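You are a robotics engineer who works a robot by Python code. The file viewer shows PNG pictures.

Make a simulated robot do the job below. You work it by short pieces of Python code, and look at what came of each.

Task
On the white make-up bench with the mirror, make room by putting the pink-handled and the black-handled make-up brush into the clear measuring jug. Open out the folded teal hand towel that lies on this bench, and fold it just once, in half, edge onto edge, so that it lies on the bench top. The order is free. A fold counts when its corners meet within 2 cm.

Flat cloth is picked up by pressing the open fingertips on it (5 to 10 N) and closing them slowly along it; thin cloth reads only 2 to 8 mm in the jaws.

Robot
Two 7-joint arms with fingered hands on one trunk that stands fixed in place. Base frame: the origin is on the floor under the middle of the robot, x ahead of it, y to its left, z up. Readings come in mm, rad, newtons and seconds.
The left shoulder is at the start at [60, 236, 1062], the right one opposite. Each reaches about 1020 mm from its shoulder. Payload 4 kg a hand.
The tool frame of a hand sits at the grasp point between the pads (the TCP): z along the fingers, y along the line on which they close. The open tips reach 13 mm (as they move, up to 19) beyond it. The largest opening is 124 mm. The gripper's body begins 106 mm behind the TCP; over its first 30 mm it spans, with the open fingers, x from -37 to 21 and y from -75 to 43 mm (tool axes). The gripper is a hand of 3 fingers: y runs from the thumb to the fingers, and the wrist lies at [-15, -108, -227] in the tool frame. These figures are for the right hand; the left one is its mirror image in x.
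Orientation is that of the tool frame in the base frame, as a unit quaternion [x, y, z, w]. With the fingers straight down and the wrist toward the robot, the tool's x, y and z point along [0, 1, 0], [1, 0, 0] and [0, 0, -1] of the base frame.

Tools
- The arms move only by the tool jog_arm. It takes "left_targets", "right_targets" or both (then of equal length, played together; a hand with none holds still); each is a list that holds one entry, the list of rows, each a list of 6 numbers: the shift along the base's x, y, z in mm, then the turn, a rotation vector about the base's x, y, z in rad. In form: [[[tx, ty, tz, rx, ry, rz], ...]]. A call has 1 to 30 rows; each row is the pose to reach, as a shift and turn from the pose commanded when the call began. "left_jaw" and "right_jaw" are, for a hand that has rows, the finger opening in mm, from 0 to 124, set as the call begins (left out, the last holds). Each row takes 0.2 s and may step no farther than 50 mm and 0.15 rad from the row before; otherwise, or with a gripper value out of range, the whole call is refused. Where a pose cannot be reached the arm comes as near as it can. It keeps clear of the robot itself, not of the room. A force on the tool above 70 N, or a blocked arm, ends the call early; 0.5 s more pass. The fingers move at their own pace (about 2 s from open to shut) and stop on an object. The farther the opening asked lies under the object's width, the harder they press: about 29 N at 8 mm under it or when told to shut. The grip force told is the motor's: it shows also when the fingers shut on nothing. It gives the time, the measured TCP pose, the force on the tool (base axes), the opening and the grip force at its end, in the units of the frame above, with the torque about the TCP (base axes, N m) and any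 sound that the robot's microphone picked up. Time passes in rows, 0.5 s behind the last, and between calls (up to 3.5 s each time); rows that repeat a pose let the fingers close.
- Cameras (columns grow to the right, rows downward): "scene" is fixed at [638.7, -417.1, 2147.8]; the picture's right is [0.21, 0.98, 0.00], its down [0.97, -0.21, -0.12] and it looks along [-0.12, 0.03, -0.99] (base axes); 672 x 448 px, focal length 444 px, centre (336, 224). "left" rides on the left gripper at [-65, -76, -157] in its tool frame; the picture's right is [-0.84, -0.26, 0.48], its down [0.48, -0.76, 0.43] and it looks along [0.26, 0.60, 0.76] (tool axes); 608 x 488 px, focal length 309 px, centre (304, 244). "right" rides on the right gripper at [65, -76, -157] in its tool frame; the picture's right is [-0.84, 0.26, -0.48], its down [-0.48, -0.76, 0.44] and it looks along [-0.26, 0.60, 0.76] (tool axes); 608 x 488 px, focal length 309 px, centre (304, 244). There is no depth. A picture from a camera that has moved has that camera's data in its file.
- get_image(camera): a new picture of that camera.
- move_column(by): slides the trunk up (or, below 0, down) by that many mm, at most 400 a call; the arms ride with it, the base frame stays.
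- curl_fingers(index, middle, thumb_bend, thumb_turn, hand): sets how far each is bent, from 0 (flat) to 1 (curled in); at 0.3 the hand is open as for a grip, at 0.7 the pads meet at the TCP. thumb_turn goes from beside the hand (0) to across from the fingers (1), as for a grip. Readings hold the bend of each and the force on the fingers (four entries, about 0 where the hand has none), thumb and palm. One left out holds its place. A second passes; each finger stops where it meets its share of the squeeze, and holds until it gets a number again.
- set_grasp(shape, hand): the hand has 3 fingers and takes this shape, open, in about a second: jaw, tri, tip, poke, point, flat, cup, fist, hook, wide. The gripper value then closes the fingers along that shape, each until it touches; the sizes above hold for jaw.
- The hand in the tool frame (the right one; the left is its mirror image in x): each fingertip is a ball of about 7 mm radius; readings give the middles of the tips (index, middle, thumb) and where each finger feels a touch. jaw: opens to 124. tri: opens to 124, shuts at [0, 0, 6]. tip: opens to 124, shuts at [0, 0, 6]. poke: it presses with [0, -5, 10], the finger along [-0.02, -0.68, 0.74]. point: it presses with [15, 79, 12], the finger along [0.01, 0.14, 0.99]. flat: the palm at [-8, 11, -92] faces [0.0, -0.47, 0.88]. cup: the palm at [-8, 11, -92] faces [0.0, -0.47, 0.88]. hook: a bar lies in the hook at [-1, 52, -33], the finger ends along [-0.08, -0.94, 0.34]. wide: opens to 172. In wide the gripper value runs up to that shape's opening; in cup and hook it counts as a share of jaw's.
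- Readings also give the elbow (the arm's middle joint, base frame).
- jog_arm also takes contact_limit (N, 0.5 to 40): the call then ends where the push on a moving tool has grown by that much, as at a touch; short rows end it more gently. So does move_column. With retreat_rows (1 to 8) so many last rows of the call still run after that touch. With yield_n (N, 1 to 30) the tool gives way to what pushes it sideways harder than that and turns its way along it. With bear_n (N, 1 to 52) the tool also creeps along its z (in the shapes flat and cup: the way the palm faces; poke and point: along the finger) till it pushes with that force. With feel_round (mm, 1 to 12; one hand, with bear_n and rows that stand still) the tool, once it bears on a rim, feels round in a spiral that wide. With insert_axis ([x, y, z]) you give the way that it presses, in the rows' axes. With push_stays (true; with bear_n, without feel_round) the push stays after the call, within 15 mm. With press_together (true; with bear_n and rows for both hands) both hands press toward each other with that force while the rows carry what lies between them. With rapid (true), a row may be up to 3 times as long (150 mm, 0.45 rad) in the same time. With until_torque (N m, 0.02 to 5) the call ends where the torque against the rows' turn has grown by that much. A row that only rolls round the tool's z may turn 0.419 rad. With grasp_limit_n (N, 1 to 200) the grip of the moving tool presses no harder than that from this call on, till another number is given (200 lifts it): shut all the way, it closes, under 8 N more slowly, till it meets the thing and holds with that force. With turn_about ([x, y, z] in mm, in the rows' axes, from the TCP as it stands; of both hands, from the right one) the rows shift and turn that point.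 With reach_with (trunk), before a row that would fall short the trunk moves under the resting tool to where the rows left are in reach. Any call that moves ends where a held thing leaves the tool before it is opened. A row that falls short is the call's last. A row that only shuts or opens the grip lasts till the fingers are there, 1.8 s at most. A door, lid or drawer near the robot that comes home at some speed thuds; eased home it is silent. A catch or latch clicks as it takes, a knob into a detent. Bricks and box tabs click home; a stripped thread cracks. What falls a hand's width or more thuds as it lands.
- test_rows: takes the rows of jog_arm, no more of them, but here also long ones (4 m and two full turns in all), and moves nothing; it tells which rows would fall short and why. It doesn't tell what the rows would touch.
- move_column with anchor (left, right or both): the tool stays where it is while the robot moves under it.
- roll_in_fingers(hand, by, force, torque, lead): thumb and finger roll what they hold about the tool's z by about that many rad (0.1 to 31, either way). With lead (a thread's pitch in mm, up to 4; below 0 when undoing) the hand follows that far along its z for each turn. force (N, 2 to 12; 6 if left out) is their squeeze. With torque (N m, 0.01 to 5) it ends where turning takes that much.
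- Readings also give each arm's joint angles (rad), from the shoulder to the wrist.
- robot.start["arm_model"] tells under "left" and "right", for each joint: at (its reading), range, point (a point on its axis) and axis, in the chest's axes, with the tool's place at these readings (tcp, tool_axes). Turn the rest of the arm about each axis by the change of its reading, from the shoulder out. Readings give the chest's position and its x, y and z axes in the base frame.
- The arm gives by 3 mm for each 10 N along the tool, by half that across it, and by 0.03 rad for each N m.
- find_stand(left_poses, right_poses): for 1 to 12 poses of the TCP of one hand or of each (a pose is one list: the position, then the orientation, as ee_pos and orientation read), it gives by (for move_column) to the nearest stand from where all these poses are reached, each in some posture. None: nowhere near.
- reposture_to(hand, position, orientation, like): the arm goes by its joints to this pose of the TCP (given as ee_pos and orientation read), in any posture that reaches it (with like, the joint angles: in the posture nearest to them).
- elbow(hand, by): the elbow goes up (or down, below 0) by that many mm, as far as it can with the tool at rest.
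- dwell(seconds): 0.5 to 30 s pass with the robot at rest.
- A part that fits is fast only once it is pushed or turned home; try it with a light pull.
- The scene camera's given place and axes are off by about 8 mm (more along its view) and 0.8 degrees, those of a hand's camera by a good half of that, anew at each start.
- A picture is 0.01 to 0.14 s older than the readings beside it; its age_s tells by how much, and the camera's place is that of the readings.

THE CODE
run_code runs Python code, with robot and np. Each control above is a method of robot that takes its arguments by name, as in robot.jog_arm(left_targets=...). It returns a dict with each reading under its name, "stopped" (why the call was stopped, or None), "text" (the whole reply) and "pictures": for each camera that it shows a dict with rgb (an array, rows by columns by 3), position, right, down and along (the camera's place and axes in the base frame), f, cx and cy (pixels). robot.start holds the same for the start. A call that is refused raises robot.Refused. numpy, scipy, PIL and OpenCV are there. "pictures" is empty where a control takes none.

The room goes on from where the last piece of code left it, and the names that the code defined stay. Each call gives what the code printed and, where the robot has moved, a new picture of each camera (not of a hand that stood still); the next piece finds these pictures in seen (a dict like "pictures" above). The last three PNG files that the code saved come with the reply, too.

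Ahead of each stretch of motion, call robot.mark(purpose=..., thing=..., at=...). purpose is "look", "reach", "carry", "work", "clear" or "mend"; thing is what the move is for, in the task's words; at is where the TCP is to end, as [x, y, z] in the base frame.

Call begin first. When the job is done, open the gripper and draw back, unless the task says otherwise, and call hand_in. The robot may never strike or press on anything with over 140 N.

Request:
begin()

```text
The code runs in /workdir/runs/start0.
clock: 0.0
left_ee_pos: [517.3, -68.7, 1299.7]
left_orientation: [0.707, 0.707, 0.0, 0.0]
left_wrist_force: [0.0, 0.7, 0.0]
left_moment: [0.04, 0.02, -0.02]
left_width: 123.5
left_grasp_force: 0.0
left_shape: jaw
left_bend: [0.3, 0.3, 0.3, 0.98]
left_finger forces: [0.0, 0.1, 0.1, 0.1, 0.0, 0.0]
left_fingertips: [[-8.4, 68.7, 5.8], [8.6, 69.2, 5.3], [0.2, -68.6, 1.8]]
left_joint angles: [-0.888, 0.37, 0.002, 1.353, -0.73, 1.29, 0.937]
left_elbow: [172.5, 225.0, 1447.2]
right_ee_pos: [406.4, -515.6, 1266.4]
right_orientation: [0.707, 0.707, -0.001, 0.0]
right_wrist_force: [0.6, 0.0, 0.7]
right_moment: [0.01, 0.01, -0.04]
right_width: 123.9
right_grasp_force: 0.1
right_shape: jaw
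right_bend: [0.3, 0.3, 0.3, 0.98]
right_finger forces: [0.0, 0.0, 0.1, 0.0, 0.0, 0.0]
right_fingertips: [[8.5, 68.8, 5.2], [-9.2, 68.8, 5.0], [0.1, -69.0, 2.4]]
right_joint angles: [0.178, -0.323, -0.206, 1.67, -0.096, 1.065, -0.501]
right_elbow: [-29.3, -362.5, 1428.4]
trunk travel left (down, up): [-425.0, 165.0]
chest position: [0.1, -2.1, 1061.9]
chest axes: [[1.0, 0.0, -0.0009], [0.0, 1.0, 0.001], [0.0009, -0.001, 1.0]]
at 0 s; pictures: scene, right, left
```

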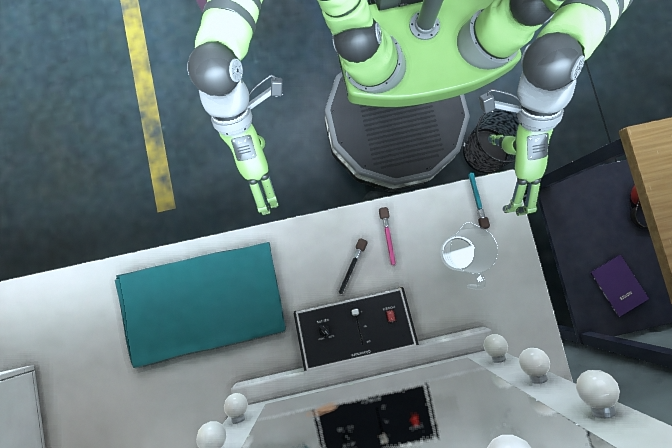

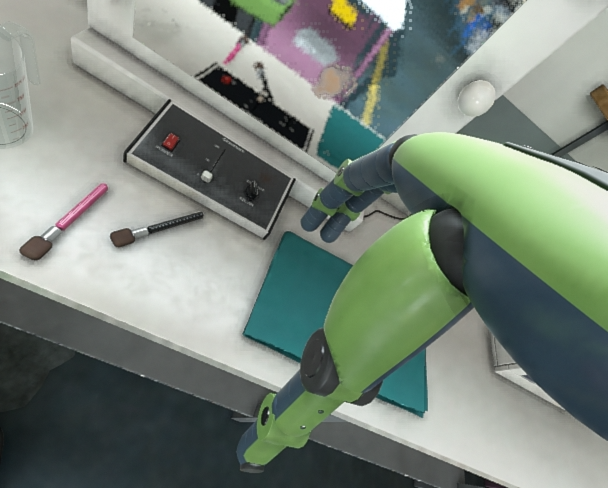

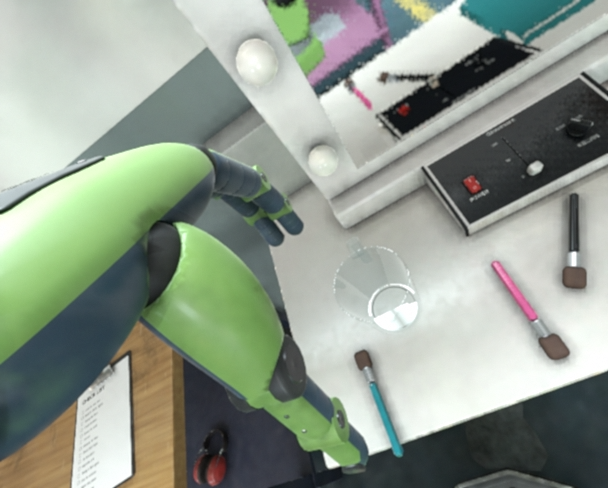

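```python
import numpy as np, cv2
from PIL import Image
S=robot.start
print(S.keys())
P=S['pictures']
for k,v in P.items():
    print(k,{kk:(np.round(vv,4).tolist() if kk!='rgb' else vv.shape) for kk,vv in v.items()})
print(S['arm_model'])
def up(img,box,s,name):
    x0,y0,x1,y1=box
    im=Image.fromarray(img[y0:y1,x0:x1]).resize(((x1-x0)*s,(y1-y0)*s),Image.BICUBIC)
    im.save(name)
up(P['scene']['rgb'],(90,210,320,400),5,'a.png')
up(P['scene']['rgb'],(290,150,560,380),4,'b.png')
up(P['right']['rgb'],(0,0,608,488),2,'c.png')
```

```text
dict_keys(['stopped', 'text', 'clock', 'left_ee_pos', 'left_orientation', 'left_wrist_force', 'left_moment', 'left_width', 'left_grasp_force', 'left_shape', 'left_bend', 'left_finger forces', 'left_fingertips', 'left_joint angles', 'left_elbow', 'right_ee_pos', 'right_orientation', 'right_wrist_force', 'right_moment', 'right_width', 'right_grasp_force', 'right_shape', 'right_bend', 'right_finger forces', 'right_fingertips', 'right_joint angles', 'right_elbow', 'trunk travel left (down, up)', 'chest position', 'chest axes', 'pictures', 'arm_model'])
scene {'position': [638.7, -417.1, 2147.8], 'right': [0.213, 0.977, 0.0], 'down': [0.9697, -0.2115, -0.1222], 'along': [-0.1194, 0.026, -0.9925], 'f': 443.7, 'cx': 336.0, 'cy': 224.0, 'age_s': 0.1, 'rgb': (448, 672, 3)}
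right {'position': [331.0, -450.4, 1423.4], 'right': [0.2578, -0.8378, 0.4814], 'down': [-0.7608, -0.4831, -0.4335], 'along': [0.5957, -0.2545, -0.7618], 'f': 308.8, 'cx': 304.0, 'cy': 244.0, 'age_s': 0.103, 'rgb': (488, 608, 3)}
left {'position': [440.7, -133.4, 1455.7], 'right': [-0.2576, -0.8368, -0.4831], 'down': [-0.7607, 0.4839, -0.4325], 'along': [0.5957, 0.2561, -0.7613], 'f': 308.8, 'cx': 304.0, 'cy': 244.0, 'age_s': 0.092, 'rgb': (488, 608, 3)}
{'left': {'at': [-0.88907, 0.36949, 0.00227, 1.35333, -0.73007, 1.28997, 0.93689], 'range': [[-2.25147, 2.25147], [-1.46608, 2.05949], [-2.56563, 2.56563], [0.03491, 2.56563], [-2.86234, 2.86234], [-2.00713, 2.00713], [-3.00197, 3.00197]], 'point': [[59.2, 177.5, -161.5], [59.1, 236.7, 0.1], [86.1, 243.5, 116.1], [172.2, 227.9, 383.1], [249.8, 144.9, 435.8], [406.6, -50.6, 466.8], [448.8, -50.7, 410.9]], 'axis': [[-0.0008, 0.3439, 0.939], [0.7767, 0.5917, -0.216], [-0.2267, -0.0573, -0.9723], [0.778, 0.5899, -0.2162], [-0.6211, 0.7741, -0.1228], [0.643, 0.5928, 0.4848], [-0.6027, 0.0011, 0.798]], 'slides': [False, False, False, False, False, False, False], 'tcp': [514.5, -66.0, 240.2], 'tool_axes': [[0.0001, 1.0, -0.0013], [1.0, -0.0001, 0.0011], [0.0011, -0.0013, -1.0]]}, 'right': {'at': [0.17767, -0.32254, -0.20665, 1.66993, -0.09652, 1.06517, -0.50143], 'range': [[-2.25147, 2.25147], [-1.46608, 2.05949], [-2.56563, 2.56563], [0.03491, 2.56563], [-2.86234, 2.86234], [-2.00713, 2.00713], [-3.00197, 3.00197]], 'point': [[59.2, -175.6, -161.1], [59.1, -234.5, 0.6], [21.8, -266.9, 109.1], [-30.9, -360.2, 369.0], [67.8, -422.5, 414.3], [296.1, -528.8, 433.6], [338.2, -528.9, 377.7]], 'axis': [[0.0008, 0.3419, -0.9397], [0.1764, 0.9249, 0.3367], [-0.3128, -0.2717, 0.9101], [0.3641, 0.8507, 0.3791], [0.9039, -0.4209, 0.0763],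 [0.3841, 0.8771, 0.2884], [0.6025, -0.0014, -0.7981]], 'slides': [False, False, False, False, False, False, False], 'tcp': [403.9, -514.1, 206.9], 'tool_axes': [[0.0004, 1.0, -0.0015], [1.0, -0.0004, 0.0009], [0.0009, -0.0015, -1.0]]}}
at 0 s; pictures: a.png, b.png, c.png
```

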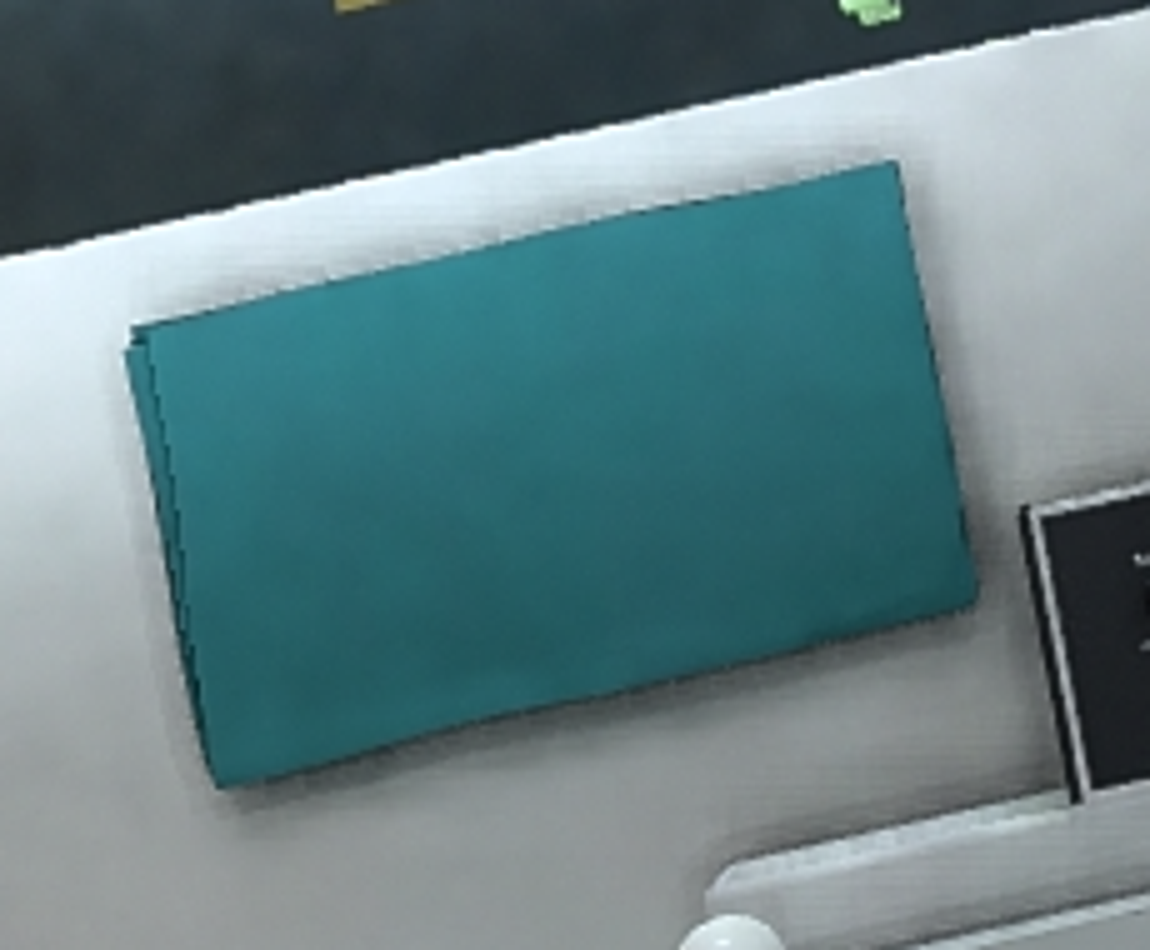

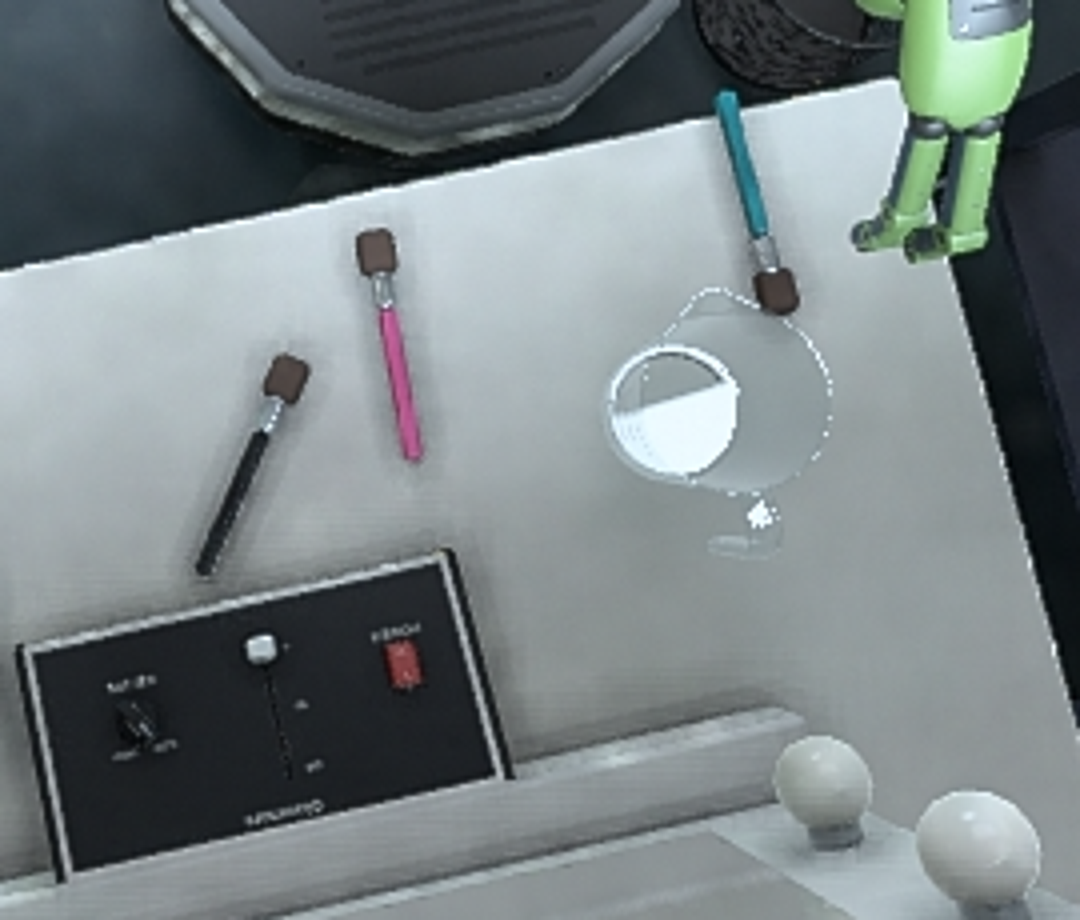

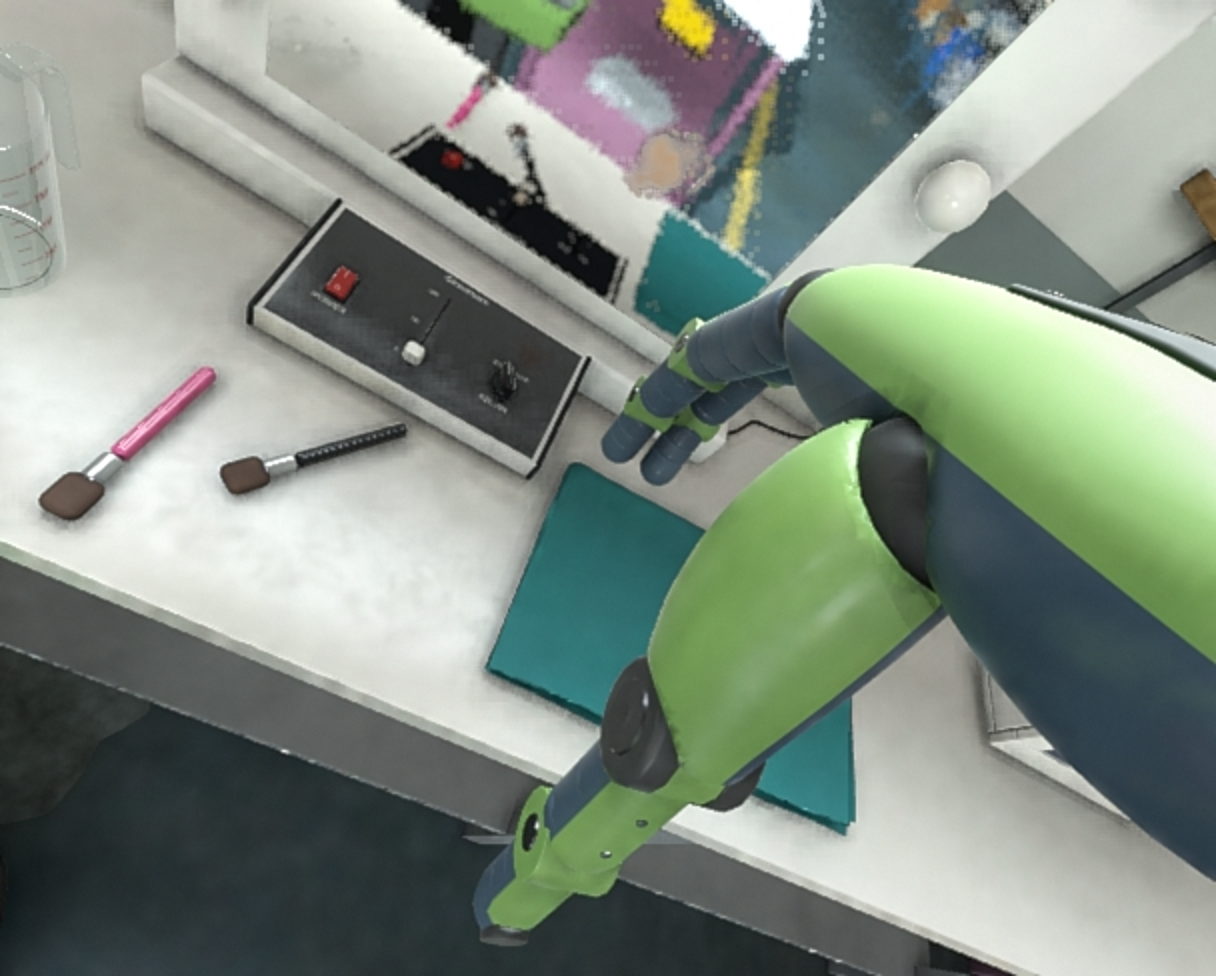

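```python
up(P['left']['rgb'],(300,160,608,488),4,'a.png')
up(P['right']['rgb'],(220,200,460,440),5,'b.png')
up(P['right']['rgb'],(0,0,310,290),4,'c.png')
```

```text
at 0 s; pictures: a.png, b.png, c.png
```

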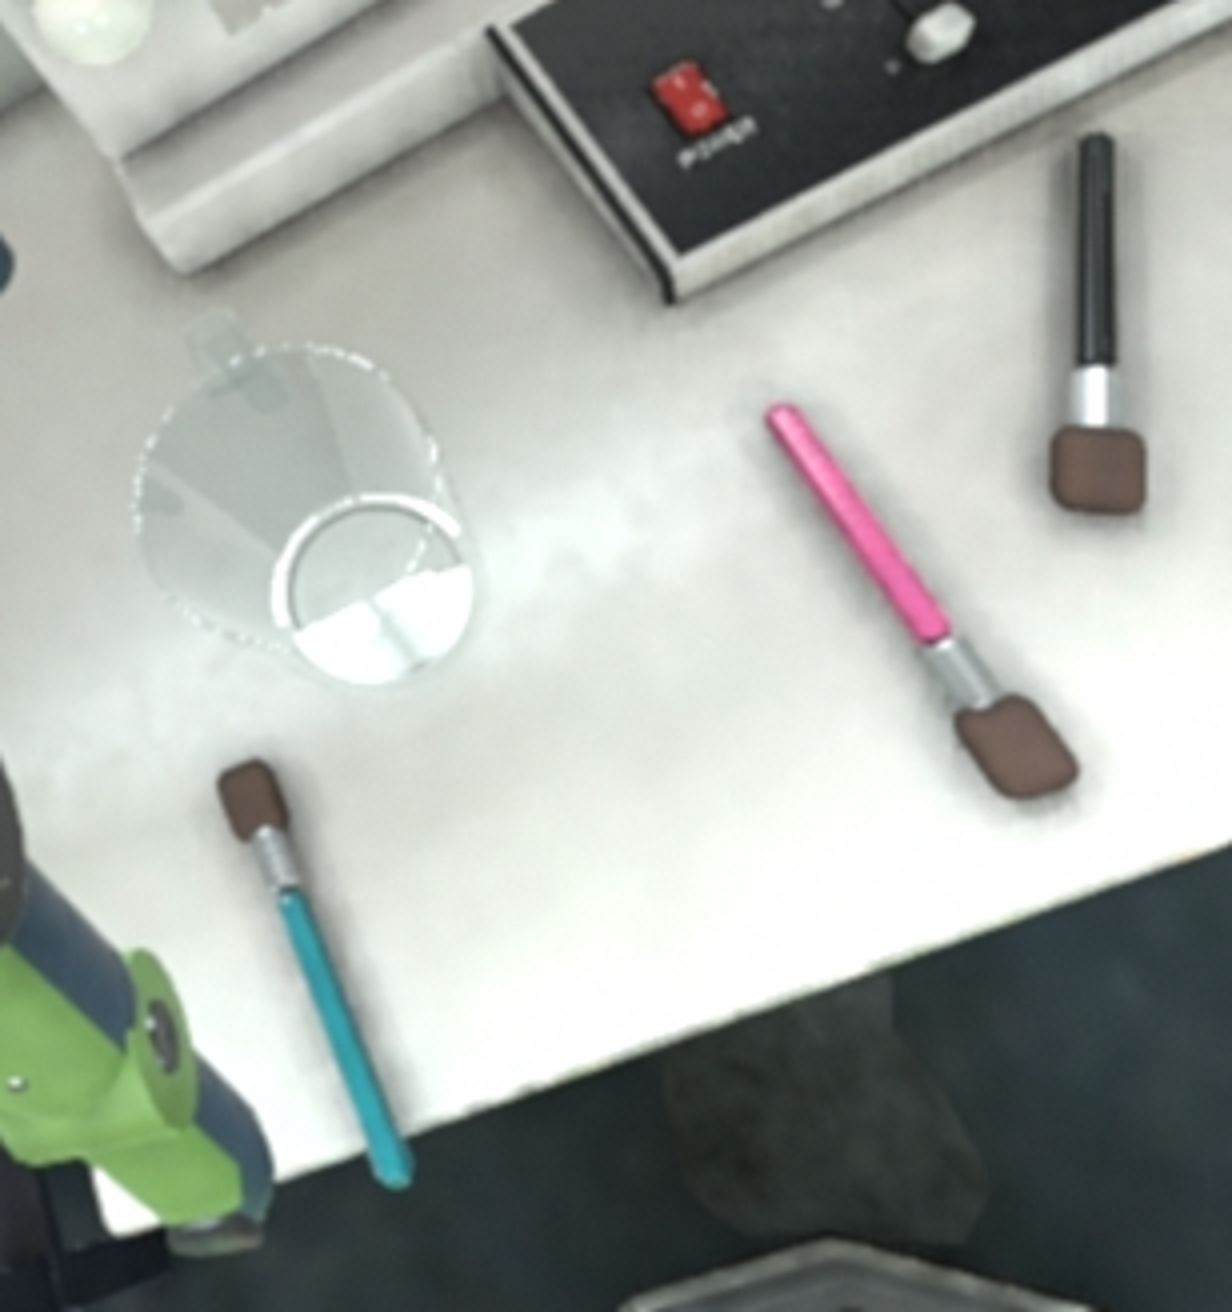

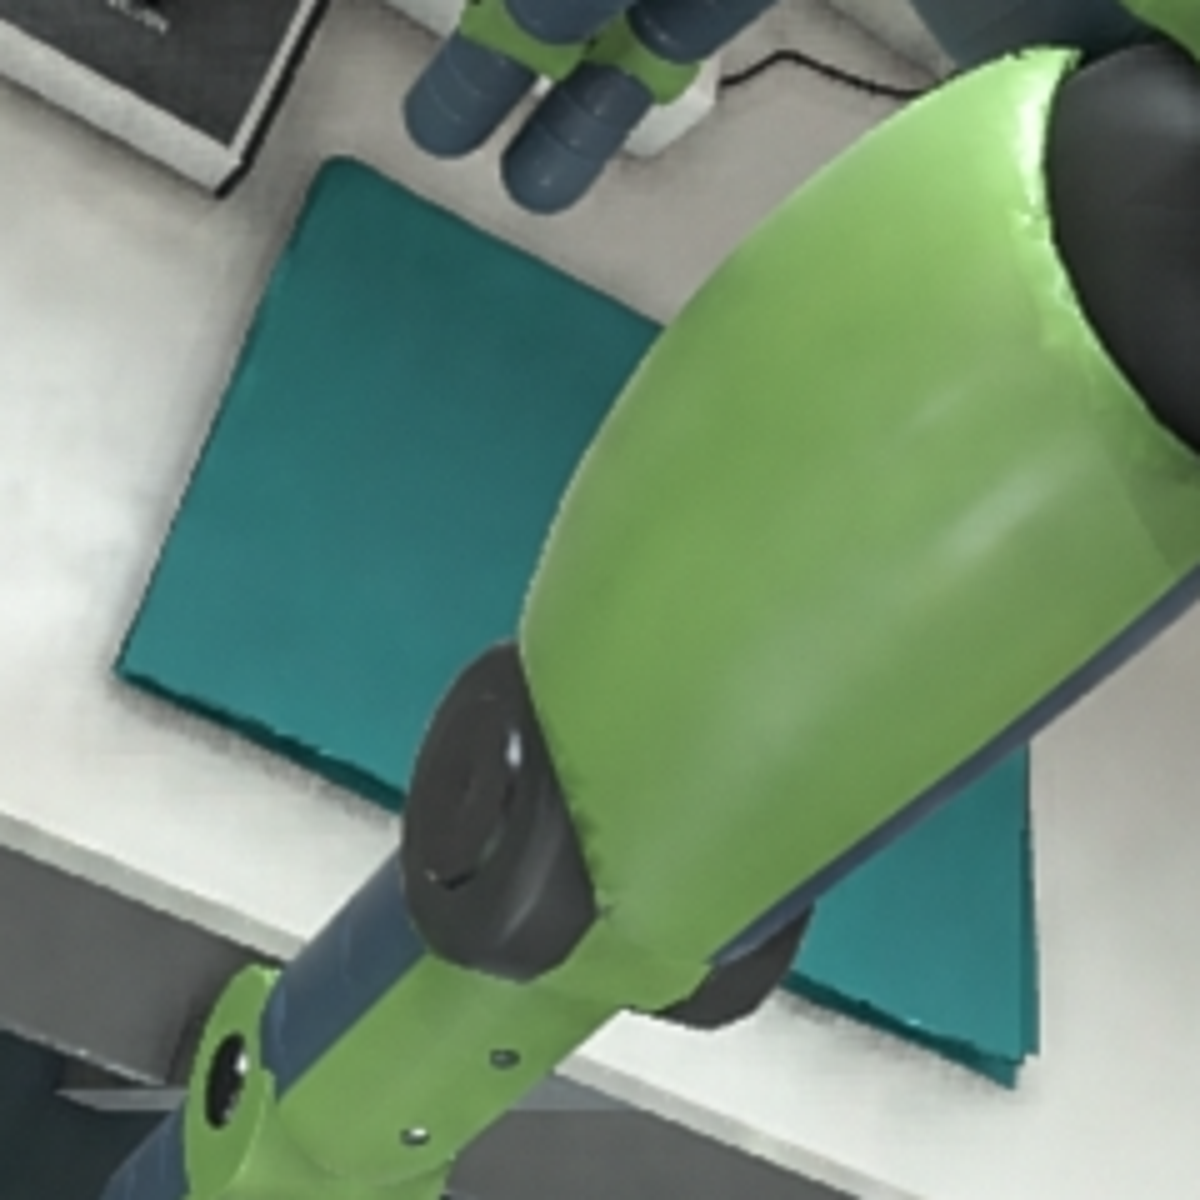

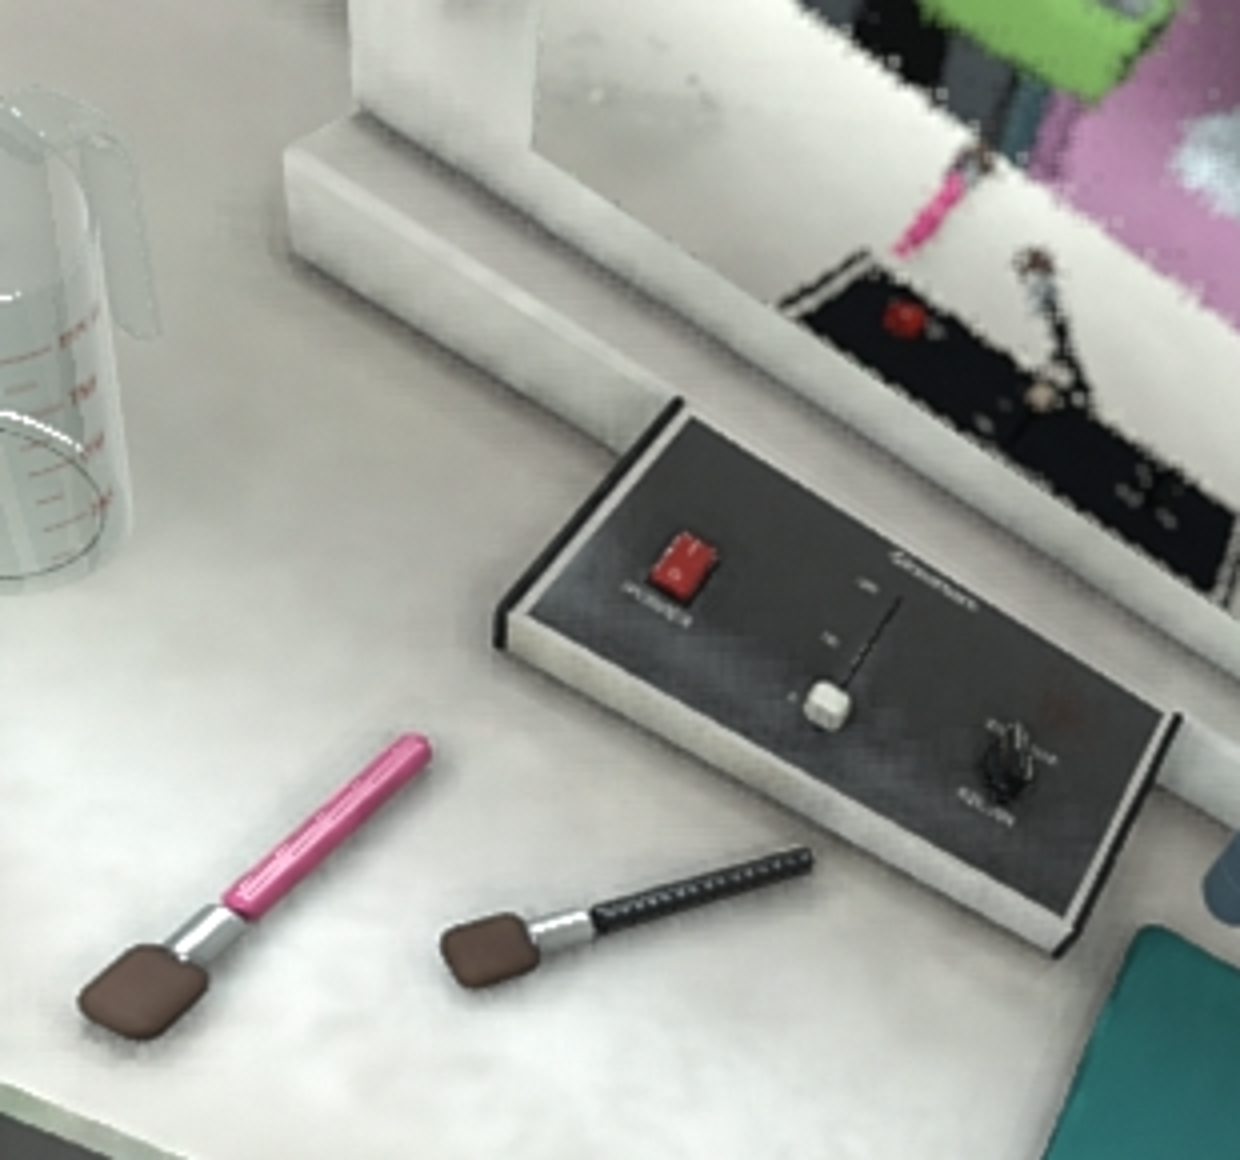

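```python
def ray(c,uv):
    d=np.array(c['along'])+np.array(c['right'])*(uv[0]-c['cx'])/c['f']+np.array(c['down'])*(uv[1]-c['cy'])/c['f']
    return np.array(c['position'],float),d/np.linalg.norm(d)
def onz(c,uv,z):
    p,d=ray(c,uv); return p+d*(z-p[2])/d[2]
def proj(c,X):
    r=np.array(X,float)-np.array(c['position']); z=r@np.array(c['along'])
    return np.array([c['cx']+c['f']*(r@np.array(c['right']))/z,c['cy']+c['f']*(r@np.array(c['down']))/z])
def tri(obs):
    A=np.zeros((3,3));b=np.zeros(3)
    for c,uv in obs:
        p,d=ray(c,uv);M=np.eye(3)-np.outer(d,d);A+=M;b+=M@p
    X=np.linalg.solve(A,b)
    return X,[np.round(proj(c,X)-np.array(uv),1).tolist() for c,uv in obs]
sc,L,R=P['scene'],P['left'],P['right']
sb=lambda x,y:(290+x/4,150+y/4)
sa=lambda x,y:(90+x/5,210+y/5)
la=lambda x,y:(300+x/4,160+y/4)
rc=lambda x,y:(x/4,y/4)
rb=lambda x,y:(220+x/5,200+y/5)
pts={
'pink_end':[(sc,sb(413,456)),(L,la(780,415)),(R,rc(420,746))],
'pink_ferr':[(sc,sb(387,310)),(L,la(936,640)),(R,rc(235,905))],
'pink_head':[(sc,sb(376,251)),(L,la(1016,746)),(R,rc(143,988))],
'blk_end':[(sc,sb(205,570)),(L,la(1097,140)),(R,rc(808,860))],
'blk_ferr':[(sc,sb(262,433)),(L,la(1097,366)),(R,rc(594,921))],
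'blk_head':[(sc,sb(286,379)),(L,la(1098,469)),(R,rc(490,949))],
'switch':[(sc,sb(404,663)),(L,la(690,97)),(R,rc(683,565))],
'slider':[(sc,sb(261,648)),(L,la(942,30)),(R,rc(828,703))],
'boxcorner_top':[(sc,sb(440,565)),(L,la(681,254)),(R,rc(527,613))],
'boxcorner_bot':[(L,la(672,302)),(R,rc(498,648))],
'tw_nl':[(sc,sa(897,161)),(R,rb(117,668))],
'tw_fl':[(sc,sa(975,604)),(R,rb(335,156))],
'tw_nr':[(sc,sa(133,326)),(R,rb(1015,1087))],
'mirrorbase':[(L,la(185,274)),(R,rc(290,250))],
}
for k,o in pts.items():
    X,e=tri(o);print(k,np.round(X,1),e)
    if len(o)==3:
        X,e=tri(o[1:]);print('   hands',np.round(X,1),e)
```

```text
pink_end [ 634.9 -251.5  900. ] [[0.2, 0.6], [1.7, 1.8], [0.4, -1.1]]
   hands [ 637.8 -251.1  895.8] [[0.3, 1.5], [1.3, -0.9]]
pink_ferr [ 533.2 -246.2  905.5] [[0.5, 1.2], [3.4, 2.4], [-0.4, -0.9]]
   hands [ 537.  -245.2  898.5] [[0.4, 1.5], [1.3, -0.8]]
pink_head [ 491.6 -245.   907.4] [[0.5, 1.5], [4.3, 3.9], [0.0, -1.4]]
   hands [ 495.3 -244.1  899.9] [[0.8, 2.5], [2.3, -1.4]]
blk_end [ 681.4 -410.1  898. ] [[0.5, 0.7], [2.4, 1.9], [0.7, -1.1]]
   hands [ 685.1 -410.5  893.3] [[0.4, 1.9], [1.2, -1.1]]
blk_ferr [ 598.3 -350.1  901.5] [[0.8, 1.1], [3.8, 2.5], [0.7, -1.1]]
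   hands [ 602.6 -349.9  895. ] [[0.6, 2.1], [1.6, -1.2]]
blk_head [ 564.9 -325.4  902.8] [[0.8, 1.0], [3.7, 2.6], [0.8, -1.0]]
   hands [ 568.5 -324.8  897.1] [[0.6, 2.1], [1.6, -1.2]]
switch [ 766.9 -293.8  939.9] [[0.2, 0.2], [0.9, 1.7], [1.1, -1.0]]
   hands [ 768.1 -293.5  938.7] [[0.3, 1.7], [1.2, -1.1]]
slider [ 737.7 -383.3  939.3] [[0.9, 0.3], [1.7, 1.1], [1.1, -0.4]]
   hands [ 739.4 -382.3  937.9] [[0.2, 1.3], [0.9, -0.8]]
boxcorner_top [ 709.5 -253.8  922.6] [[-0.0, 0.1], [0.5, 1.9], [1.4, -1.2]]
   hands [ 710.  -253.8  922. ] [[0.4, 1.9], [1.5, -1.2]]
boxcorner_bot [ 705.2 -244.7  893.9] [[0.4, 1.8], [1.5, -1.1]]
tw_nl [ 500.8 -574.6  907.6] [[1.2, 0.0], [1.6, 1.1]]
tw_fl [ 748.6 -581.8  898.5] [[1.1, -0.1], [1.2, 0.7]]
tw_nr [  502.8 -1016.2   883.7] [[2.3, 1.6], [2.4, 3.5]]
mirrorbase [851.3 -51.2 897. ] [[0.4, 1.7], [1.6, -1.2]]
at 0 s; pictures: none, as the robot has not moved
```

```python
from scipy.spatial.transform import Rotation as Rot
def tips(S,h):
    Rm=Rot.from_quat(S[h+'_orientation']).as_matrix()
    return [np.array(S[h+'_ee_pos'])+Rm@np.array(t) for t in S[h+'_fingertips']]
from PIL import ImageDraw
def overlay(c,box,s,Xs,name,rad=None):
    x0,y0,x1,y1=box
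    im=Image.fromarray(c['rgb'][y0:y1,x0:x1]).resize(((x1-x0)*s,(y1-y0)*s),Image.BICUBIC)
    d=ImageDraw.Draw(im)
    for X in Xs:
        u=(proj(c,X)-[x0,y0])*s
        r=3
        if rad: r=rad*c['f']/((np.array(X)-c['position'])@np.array(c['along']))*s
        d.ellipse([u[0]-r,u[1]-r,u[0]+r,u[1]+r],outline=(255,0,0))
    if name: im.save(name)
    return im
a=overlay(sc,(225,150,305,230),8,tips(S,'right'),None,7)
b=overlay(sc,(475,130,555,230),8,tips(S,'left'),None,7)
im=Image.new('RGB',(1280,800));im.paste(a,(0,0));im.paste(b,(640,0));im.save('a.png')
overlay(R,(200,150,400,488),4,tips(S,'right'),'b.png',7)
overlay(L,(200,150,400,488),4,tips(S,'left'),'c.png',7)
for h in ['left','right']:
    print([np.round(proj(sc,t),1) for t in tips(S,h)],[np.round(proj(P[h],t),1) for t in tips(S,h)])
```

```text
[array([501.1, 214.4]), array([509.7, 212.8]), array([488.1, 145.9])] [array([295.2, 225.7]), array([275.6, 236.3]), array([347.3, 448.2])]
[array([275.3, 208.6]), array([266.7, 210.4]), array([257.9, 144.4])] [array([313. , 227.5]), array([333.1, 239.3]), array([259.3, 452.4])]
at 0 s; pictures: a.png, b.png, c.png
```

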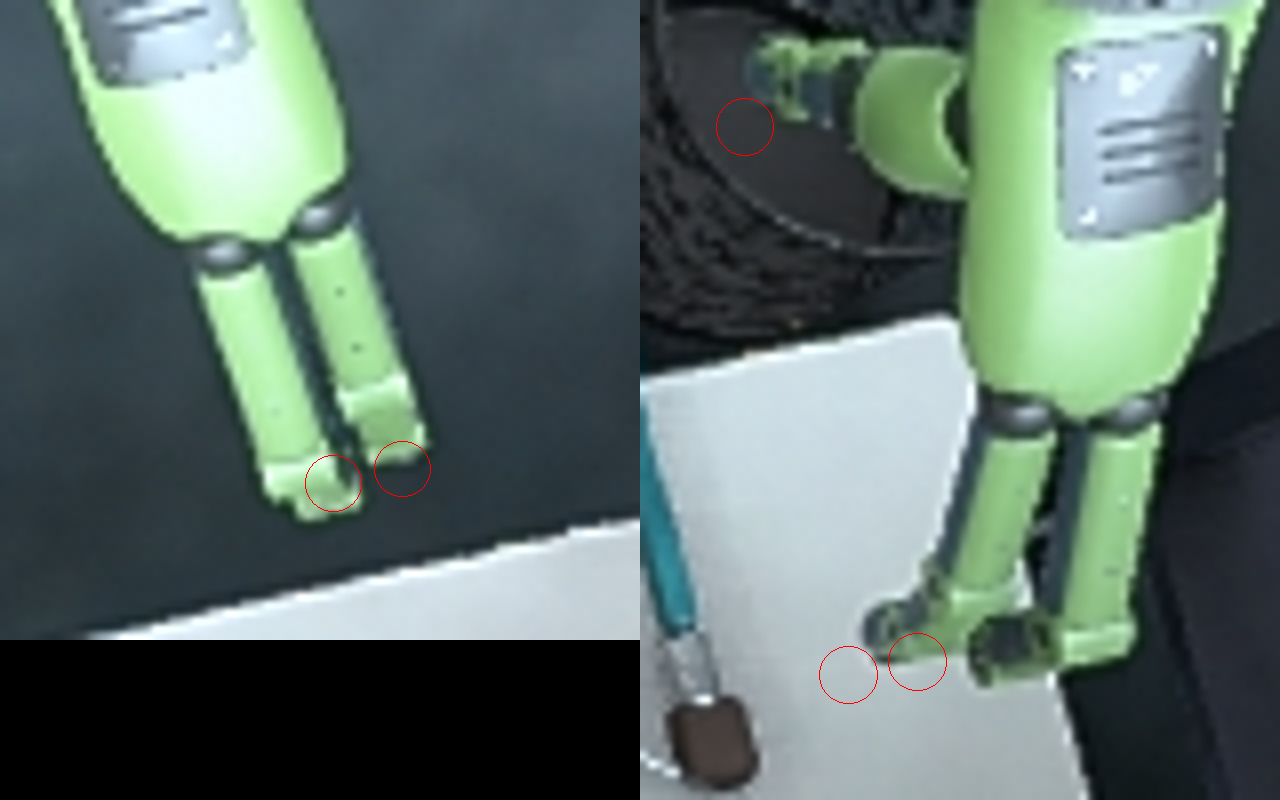

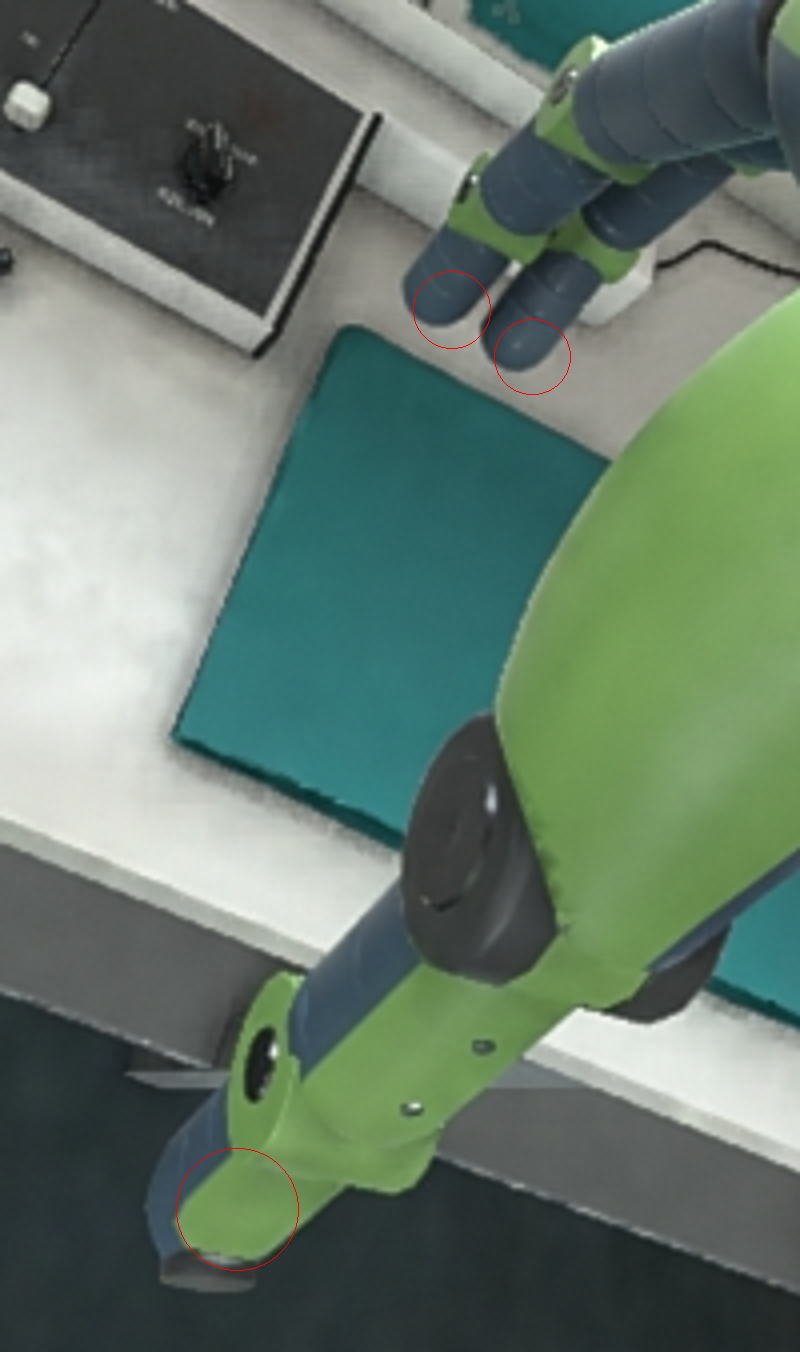

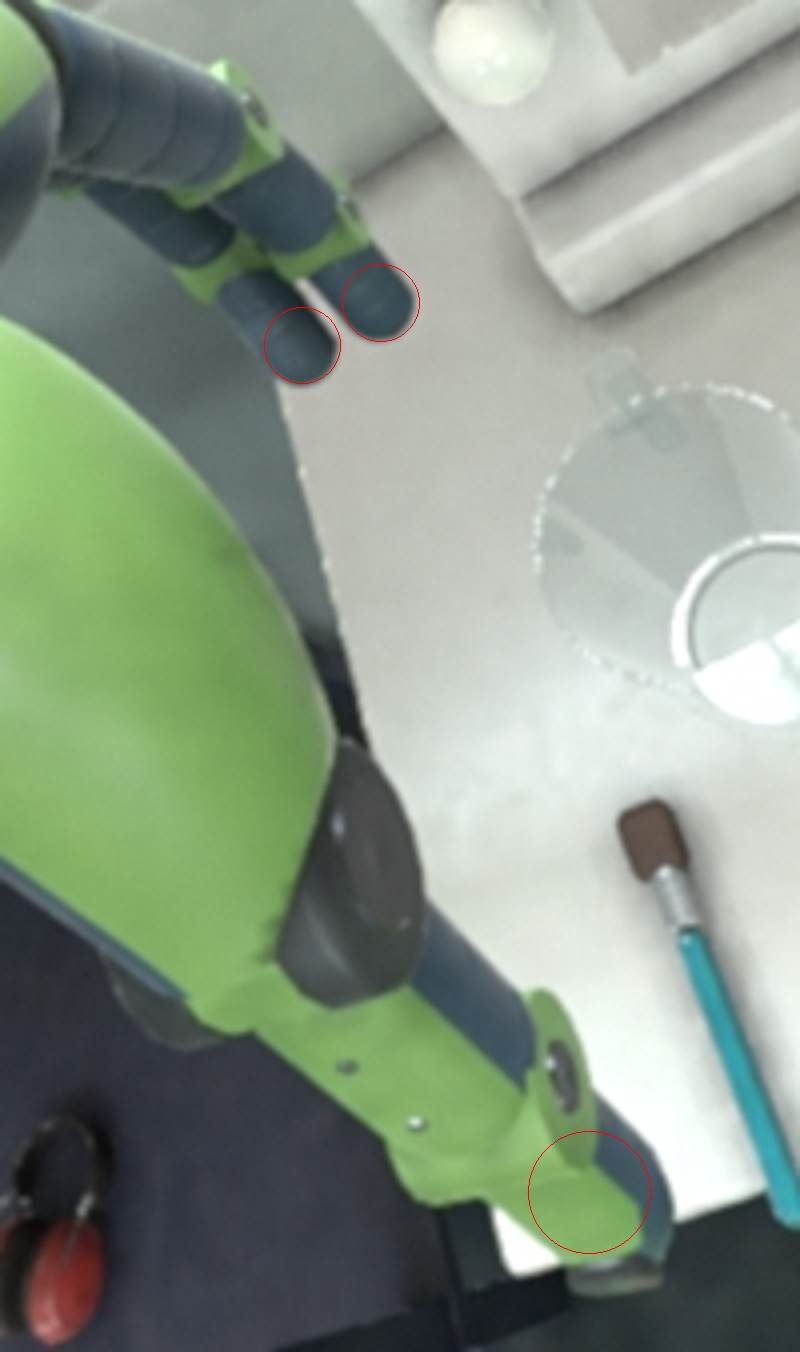

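```python
from scipy.optimize import least_squares
def corr(c,p):
    M=np.array([c['right'],c['down'],c['along']]).T
    M2=M@Rot.from_rotvec(p[3:6]).as_matrix()
    d=dict(c);d['position']=np.array(c['position'])+M@p[:3];d['right'],d['down'],d['along']=M2.T
    return d
for k in P: P[k]['name']=k
tR,tL=tips(S,'right'),tips(S,'left')
known=[(R,(309.3,222.8),tR[0],1.0),(R,(329,234.3),tR[1],1.0),(L,(294.8,225.8),tL[0],1.0),(L,(275.8,236.8),tL[1],1.0),
       (sc,(505.8,208.5),tL[0],1.5),(sc,(491.3,139.4),tL[2],1.5)]
names=['scene','left','right']
def BA(pts,known,zb0=890,onb={}):
    keys=list(pts)
    X0=np.array([tri(pts[k])[0] for k in keys])
    def f(v):
        cp={n:v[6*i:6*i+6] for i,n in enumerate(names)}
        zb=v[18];X=v[19:].reshape(-1,3);r=[]
        for n in names:
            s=(5,0.008) if n=='scene' else (2.5,0.005)
            r+=list(cp[n][:3]/s[0])+list(cp[n][3:]/s[1])
        cache={}
        def cc(c):
            if id(c) not in cache: cache[id(c)]=corr(c,cp[c['name']])
            return cache[id(c)]
        for k,x in zip(keys,X):
            for c,uv in pts[k]:
                r+=list((proj(cc(c),x)-uv)/0.7)
            if k in onb: r.append((x[2]-zb-onb[k][0])/onb[k][1])
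        for c,uv,x,s in known: r+=list((proj(cc(c),x)-uv)/s)
        return np.array(r)
    o=least_squares(f,np.r_[np.zeros(18),zb0,X0.ravel()],loss='soft_l1',x_scale='jac')
    v=o.x
    return {n:v[6*i:6*i+6] for i,n in enumerate(names)},v[18],dict(zip(keys,v[19:].reshape(-1,3))),o
onb={'pink_end':(6,1.5),'blk_end':(6,1.5),'pink_ferr':(7,2),'blk_ferr':(7,2),'boxcorner_bot':(0,2),'mirrorbase':(0,3),'tw_nr':(3,4)}
CP,zb,XX,o=BA(pts,known,890,onb)
print({k:np.round(v,4) for k,v in CP.items()},zb,o.cost)
for k,v in XX.items():print(k,np.round(v,1))
scc,Lc,Rc=[corr(P[n],CP[n]) for n in names]
for nm,uv in dict(tnl=sa(897,161),tfl=sa(975,604),tfr=sa(218,790),tnr=sa(133,326)).items(): print(nm,np.round(onz(scc,uv,zb+12),1))
for nm,uv in dict(e1=(0,281),e2=(300,215),corner=sb(895,78),left2=(567,375),tray1=(35,366),tray2=(0,372),tray3=(45,447),mb=sa(706,893)).items(): print(nm,np.round(onz(scc,uv,zb),1))
```

```text
{'scene': array([-2.2432e+00,  3.0446e+00,  7.3007e+00, -7.8000e-03, -2.0000e-04,
        2.2000e-03]), 'left': array([-0.1812, -0.6953, -0.6938, -0.0027,  0.0015,  0.0011]), 'right': array([ 1.8300e-02,  3.2104e+00,  1.2947e+00, -7.0000e-04,  1.3200e-02,
        1.6000e-03])} 877.309178139281 9.60253404197084
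pink_end [ 643.9 -255.6  883. ]
pink_ferr [ 540.6 -249.6  885. ]
pink_head [ 497.9 -248.   888.2]
blk_end [ 690.7 -417.6  883.1]
blk_ferr [ 606.8 -356.   884.1]
blk_head [ 572.4 -330.6  885.4]
switch [ 778.  -299.1  925.6]
slider [ 747.7 -390.   925.8]
boxcorner_top [ 719.4 -258.2  907.3]
boxcorner_bot [ 714.3 -249.   878. ]
tw_nl [ 509.2 -584.5  886.1]
tw_fl [ 759.1 -591.4  887.8]
tw_nr [  507.2 -1024.9   880.4]
mirrorbase [868.1 -49.5 877.2]
tnl [ 509.5 -584.2  889.3]
tfl [ 759.1 -590.7  889.3]
tfr [  767.6 -1015.4   889.3]
tnr [  508.2 -1020.5   889.3]
e1 [  452.2 -1350.6   877.3]
e2 [ 450.5 -484.4  877.3]
corner [453.6 149.6 877.3]
left2 [1044.2  142.6  877.3]
tray1 [  704.9 -1286.5   877.3]
tray2 [  700.1 -1383.1   877.3]
tray3 [  922.3 -1289.7   877.3]
mb [ 880.8 -768.2  877.3]
at 0 s; pictures: none, as the robot has not moved
```

```python
def fitcircle(obs,x0,fixz=None):
    def f(v):
        z=v[2] if fixz is None else fixz
        r=[]
        for c,uvs in obs:
            for uv in uvs:
                p=onz(c,uv,z);r.append(np.hypot(p[0]-v[0],p[1]-v[1])-v[3])
        return r
    o=least_squares(f,x0);return np.round(o.x,1),np.round(o.fun,1)
rim=[(scc,[sb(*p) for p in [(790,322),(815,350),(830,385),(829,425),(815,458),(772,490),(742,494),(705,487)]]),
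     (Lc,[la(*p) for p in [(137,520),(138,480),(152,440),(185,395),(275,348),(320,347),(360,362),(390,385),(432,445),(440,490),(425,550),(185,605),(235,635)]])]
print(fitcircle(rim,[640,-60,1040,60]))
base=[(scc,[sb(*p) for p in [(610,410),(625,365),(670,346),(715,358),(737,395),(725,450),(680,476),(630,457)]]),
     (Lc,[la(*p) for p in [(274,600),(300,528),(375,494),(440,512),(472,580),(450,650),(380,685),(310,660)]])]
print(fitcircle(base,[640,-60,890,45]))
print('spout',tri([(scc,sb(712,290)),(Lc,la(408,672))]))
print('handle top',tri([(scc,sb(765,545)),(Lc,la(212,322)),(Rc,rc(100,120))]))
print('teal',onz(scc,sb(727,95),zb+6),onz(scc,sb(778,312),zb+6))
for nm,a,b in [('bulb1',(496,346),(323,160)),('bulb2',(534,362),(257,62))]:
    print(nm,tri([(scc,a),(Lc,b)]))
print('bulbR',tri([(scc,(210,436)),(Rc,(476,98))]))
```

```text
(array([ 652.7,  -67.4, 1019.7,   60. ]), array([ 1.3,  0.8,  1.5,  1.4,  1.9,  1.2, -0.2, -1.1, -1.3, -0.8, -0.9,
       -0.8,  0.3,  0.6, -0.6, -1.6,  0. ,  1.1,  1.3, -2.9, -1.5]))
(array([652.4, -67.9, 883.5,  46. ]), array([-0.6,  0.4, -0.8,  1.4, -0.1, -0.9,  0.8,  0.4,  1.1, -0.6, -0.9,
        1.2, -0.5, -0. ,  0.1, -0.9]))
spout (array([ 577.15222689,  -71.8716233 , 1013.45642149]), [[-4.3, -1.1], [-8.1, -1.2]])
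handle top (array([ 747.14380578,  -68.68699083, 1003.11507503]), [[-0.9, 0.3], [-0.8, -0.4], [-1.6, -0.2]])
teal [440.45160226  25.22167075 883.30917814] [600.97106038  21.37879681 883.30917814]
bulb1 (array([ 880.85453537,  -91.86665234, 1078.12295055]), [[-0.5, -0.0], [-0.6, 0.1]])
bulb2 (array([ 878.81312149,  -92.68851952, 1280.55698866]), [[-0.9, 0.0], [-1.1, 0.3]])
bulbR (array([ 879.04623319, -707.69850967, 1282.41879496]), [[1.6, 0.2], [1.6, 1.0]])
at 0 s; pictures: none, as the robot has not moved
```

```python
from scipy.spatial.transform import Slerp
from scipy.interpolate import PchipInterpolator, CubicSpline
def frame(z,y):
    z=np.array(z,float);z/=np.linalg.norm(z);y=np.array(y,float);y-=z*(y@z);y/=np.linalg.norm(y)
    return Rot.from_matrix(np.array([np.cross(y,z),y,z]).T)
CMD={h:(np.array(S[h+'_ee_pos'],float),Rot.from_quat(S[h+'_orientation'])) for h in ['left','right']}
LAST=S; LOG=[]; PICS=[dict(P)]
def path(start,wps,v=38,w=0.12,n=None,ease=True):
    ps=[start[0]]+[np.array(p,float) for p,_ in wps]; rs=[start[1]]
    for _,r in wps: rs.append(rs[-1] if r is None else r)
    d=[max(np.linalg.norm(ps[i+1]-ps[i])/v,(rs[i+1]*rs[i].inv()).magnitude()/w,1e-3) for i in range(len(wps))]
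    t=np.r_[0,np.cumsum(d)]
    fp=PchipInterpolator(t,np.array(ps)) if len(t)>2 else (lambda x:np.array([ps[0]+(ps[1]-ps[0])*xx/t[1] for xx in x]))
    sl=Slerp(t,Rot.concatenate(rs))
    N=n or max(1,int(np.ceil(t[-1]+(2 if ease else 0))))
    while True:
        u=np.arange(1,N+1)/N
        if ease and N>=4:
            k=min(2.5,N/2.5);g=np.linspace(0,N,400);vel=np.minimum(1,np.minimum(g,N-g)/k+0.05);cs=np.cumsum(vel);cs=(cs-cs[0])/(cs[-1]-cs[0]);u=np.interp(np.arange(1,N+1),g,cs)
        tt=np.clip(u*t[-1],0,t[-1]);pp=fp(tt);rr=sl(tt)
        st=np.linalg.norm(np.diff(np.vstack([ps[0],pp]),axis=0),axis=1).max()
        ra=Rot.concatenate([rs[0]]+list(rr));sa_=(ra[1:]*ra[:-1].inv()).magnitude().max()
        if (st<49 and sa_<0.147) or n: return list(zip(pp,rr))
        N+=1
def torows(start,poses):
    return [[*map(float,p-start[0]),*map(float,(r*start[1].inv()).as_rotvec())] for p,r in poses]
def report(r,hs):
    print('stopped:',r['stopped'],'t',r.get('clock'))
    for h in hs:
        print(h,'pos',r[h+'_ee_pos'],'F',r[h+'_wrist_force'],'w',r[h+'_width'],'gf',r[h+'_grasp_force'],'ff',r[h+'_finger forces'])
        print('   tips',r[h+'_fingertips'],'q',r[h+'_joint angles'],'elb',r[h+'_elbow'])
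def play(left=None,right=None,quiet=False,**kw):
    global LAST
    a={};hs=[]
    for h,po in (('left',left),('right',right)):
        if po is not None: a[h+'_targets']=[torows(CMD[h],po)];hs.append(h)
    r=robot.jog_arm(**a,**kw);LAST=r;LOG.append(r)
    for h,po in (('left',left),('right',right)):
        if po is None: continue
        m=(np.array(r[h+'_ee_pos'],float),Rot.from_quat(r[h+'_orientation']))
        if r['stopped'] or 'bear_n' in kw or np.linalg.norm(m[0]-po[-1][0])>6: CMD[h]=m
        else: CMD[h]=po[-1]
    if not quiet: report(r,hs)
    return r
def test(h,wps):
    r=robot.test_rows(**{h+'_targets':[torows(CMD[h],[(np.array(p,float),q) for p,q in wps])]});print(r['text'])
def keep():
    d={}
    for k,v in seen.items():
        d[k]=dict(v);d[k]['name']=k
    PICS.append(d);return d
def Rgrasp_left(hd,t):   # hd: direction head->handle end
    hd=np.array([hd[0],hd[1],0.]);hd/=np.linalg.norm(hd)
    z=np.sin(t)*hd+np.array([0,0,-np.cos(t)]);y=np.cross([0,0,-1],hd)
    return frame(z,y)
def Rrel_left(phi,a):
    return frame([np.cos(phi)*np.cos(a),np.sin(phi)*np.cos(a),-np.sin(a)],[-np.sin(phi),np.cos(phi),0])
D=np.radians
hd=XX['pink_end']-XX['pink_head'];Rg=Rgrasp_left(hd,D(10));print(Rg.as_matrix().round(2))
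for phi in (-80,-100,-120):
    test('left',[([520,-249,990],Rg),([530,-249,892],Rg),([540,-230,1050],Rg),([652,-72,1170],Rrel_left(D(phi),D(27))),([652,-72,1030],Rrel_left(D(phi),D(27)))])
```

```text
[[ 0.98 -0.05  0.17]
 [-0.05 -1.   -0.01]
 [ 0.17  0.   -0.98]]
every row is in reach
left fingertips at the last pose, as now bent (base frame): [[720.0, -67.0, 1037.0], [718.0, -59.0, 1021.0], [583.0, -84.0, 1031.0]]
every row is in reach
left fingertips at the last pose, as now bent (base frame): [[717.0, -91.0, 1037.0], [718.0, -83.0, 1021.0], [582.0, -60.0, 1031.0]]
every row is in reach
left fingertips at the last pose, as now bent (base frame): [[706.0, -112.0, 1037.0], [710.0, -105.0, 1021.0], [590.0, -38.0, 1031.0]]
at 0 s; pictures: scene
```

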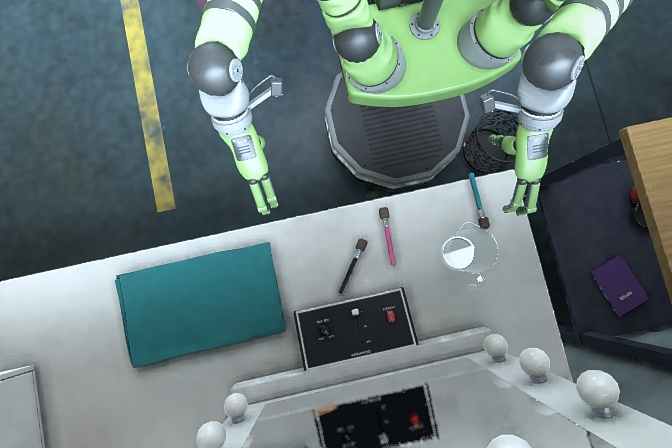

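```python
robot.mark(purpose="reach",thing="pink-handled make-up brush",at=[529,-249,896])
r=play(left=path(CMD['left'],[([518,-225,1060],Rg),([520,-249,955],Rg)]),left_jaw=40)
```

```text
stopped: None t 5.3
left pos [519.1, -247.5, 956.5] F [0.4, 0.5, 0.4] w 39.7 gf 0.1 ff [0.0, 0.0, 0.0, 0.0, 0.0, 0.0]
   tips [[-8.4, 26.5, 4.9], [8.7, 26.7, 4.9], [-0.7, -27.7, 8.7]] q [-0.396, 0.883, 0.487, 1.613, -0.454, 0.461, -0.648] elb [359.0, 178.3, 1323.2]
at 5 s; pictures: scene, left
```

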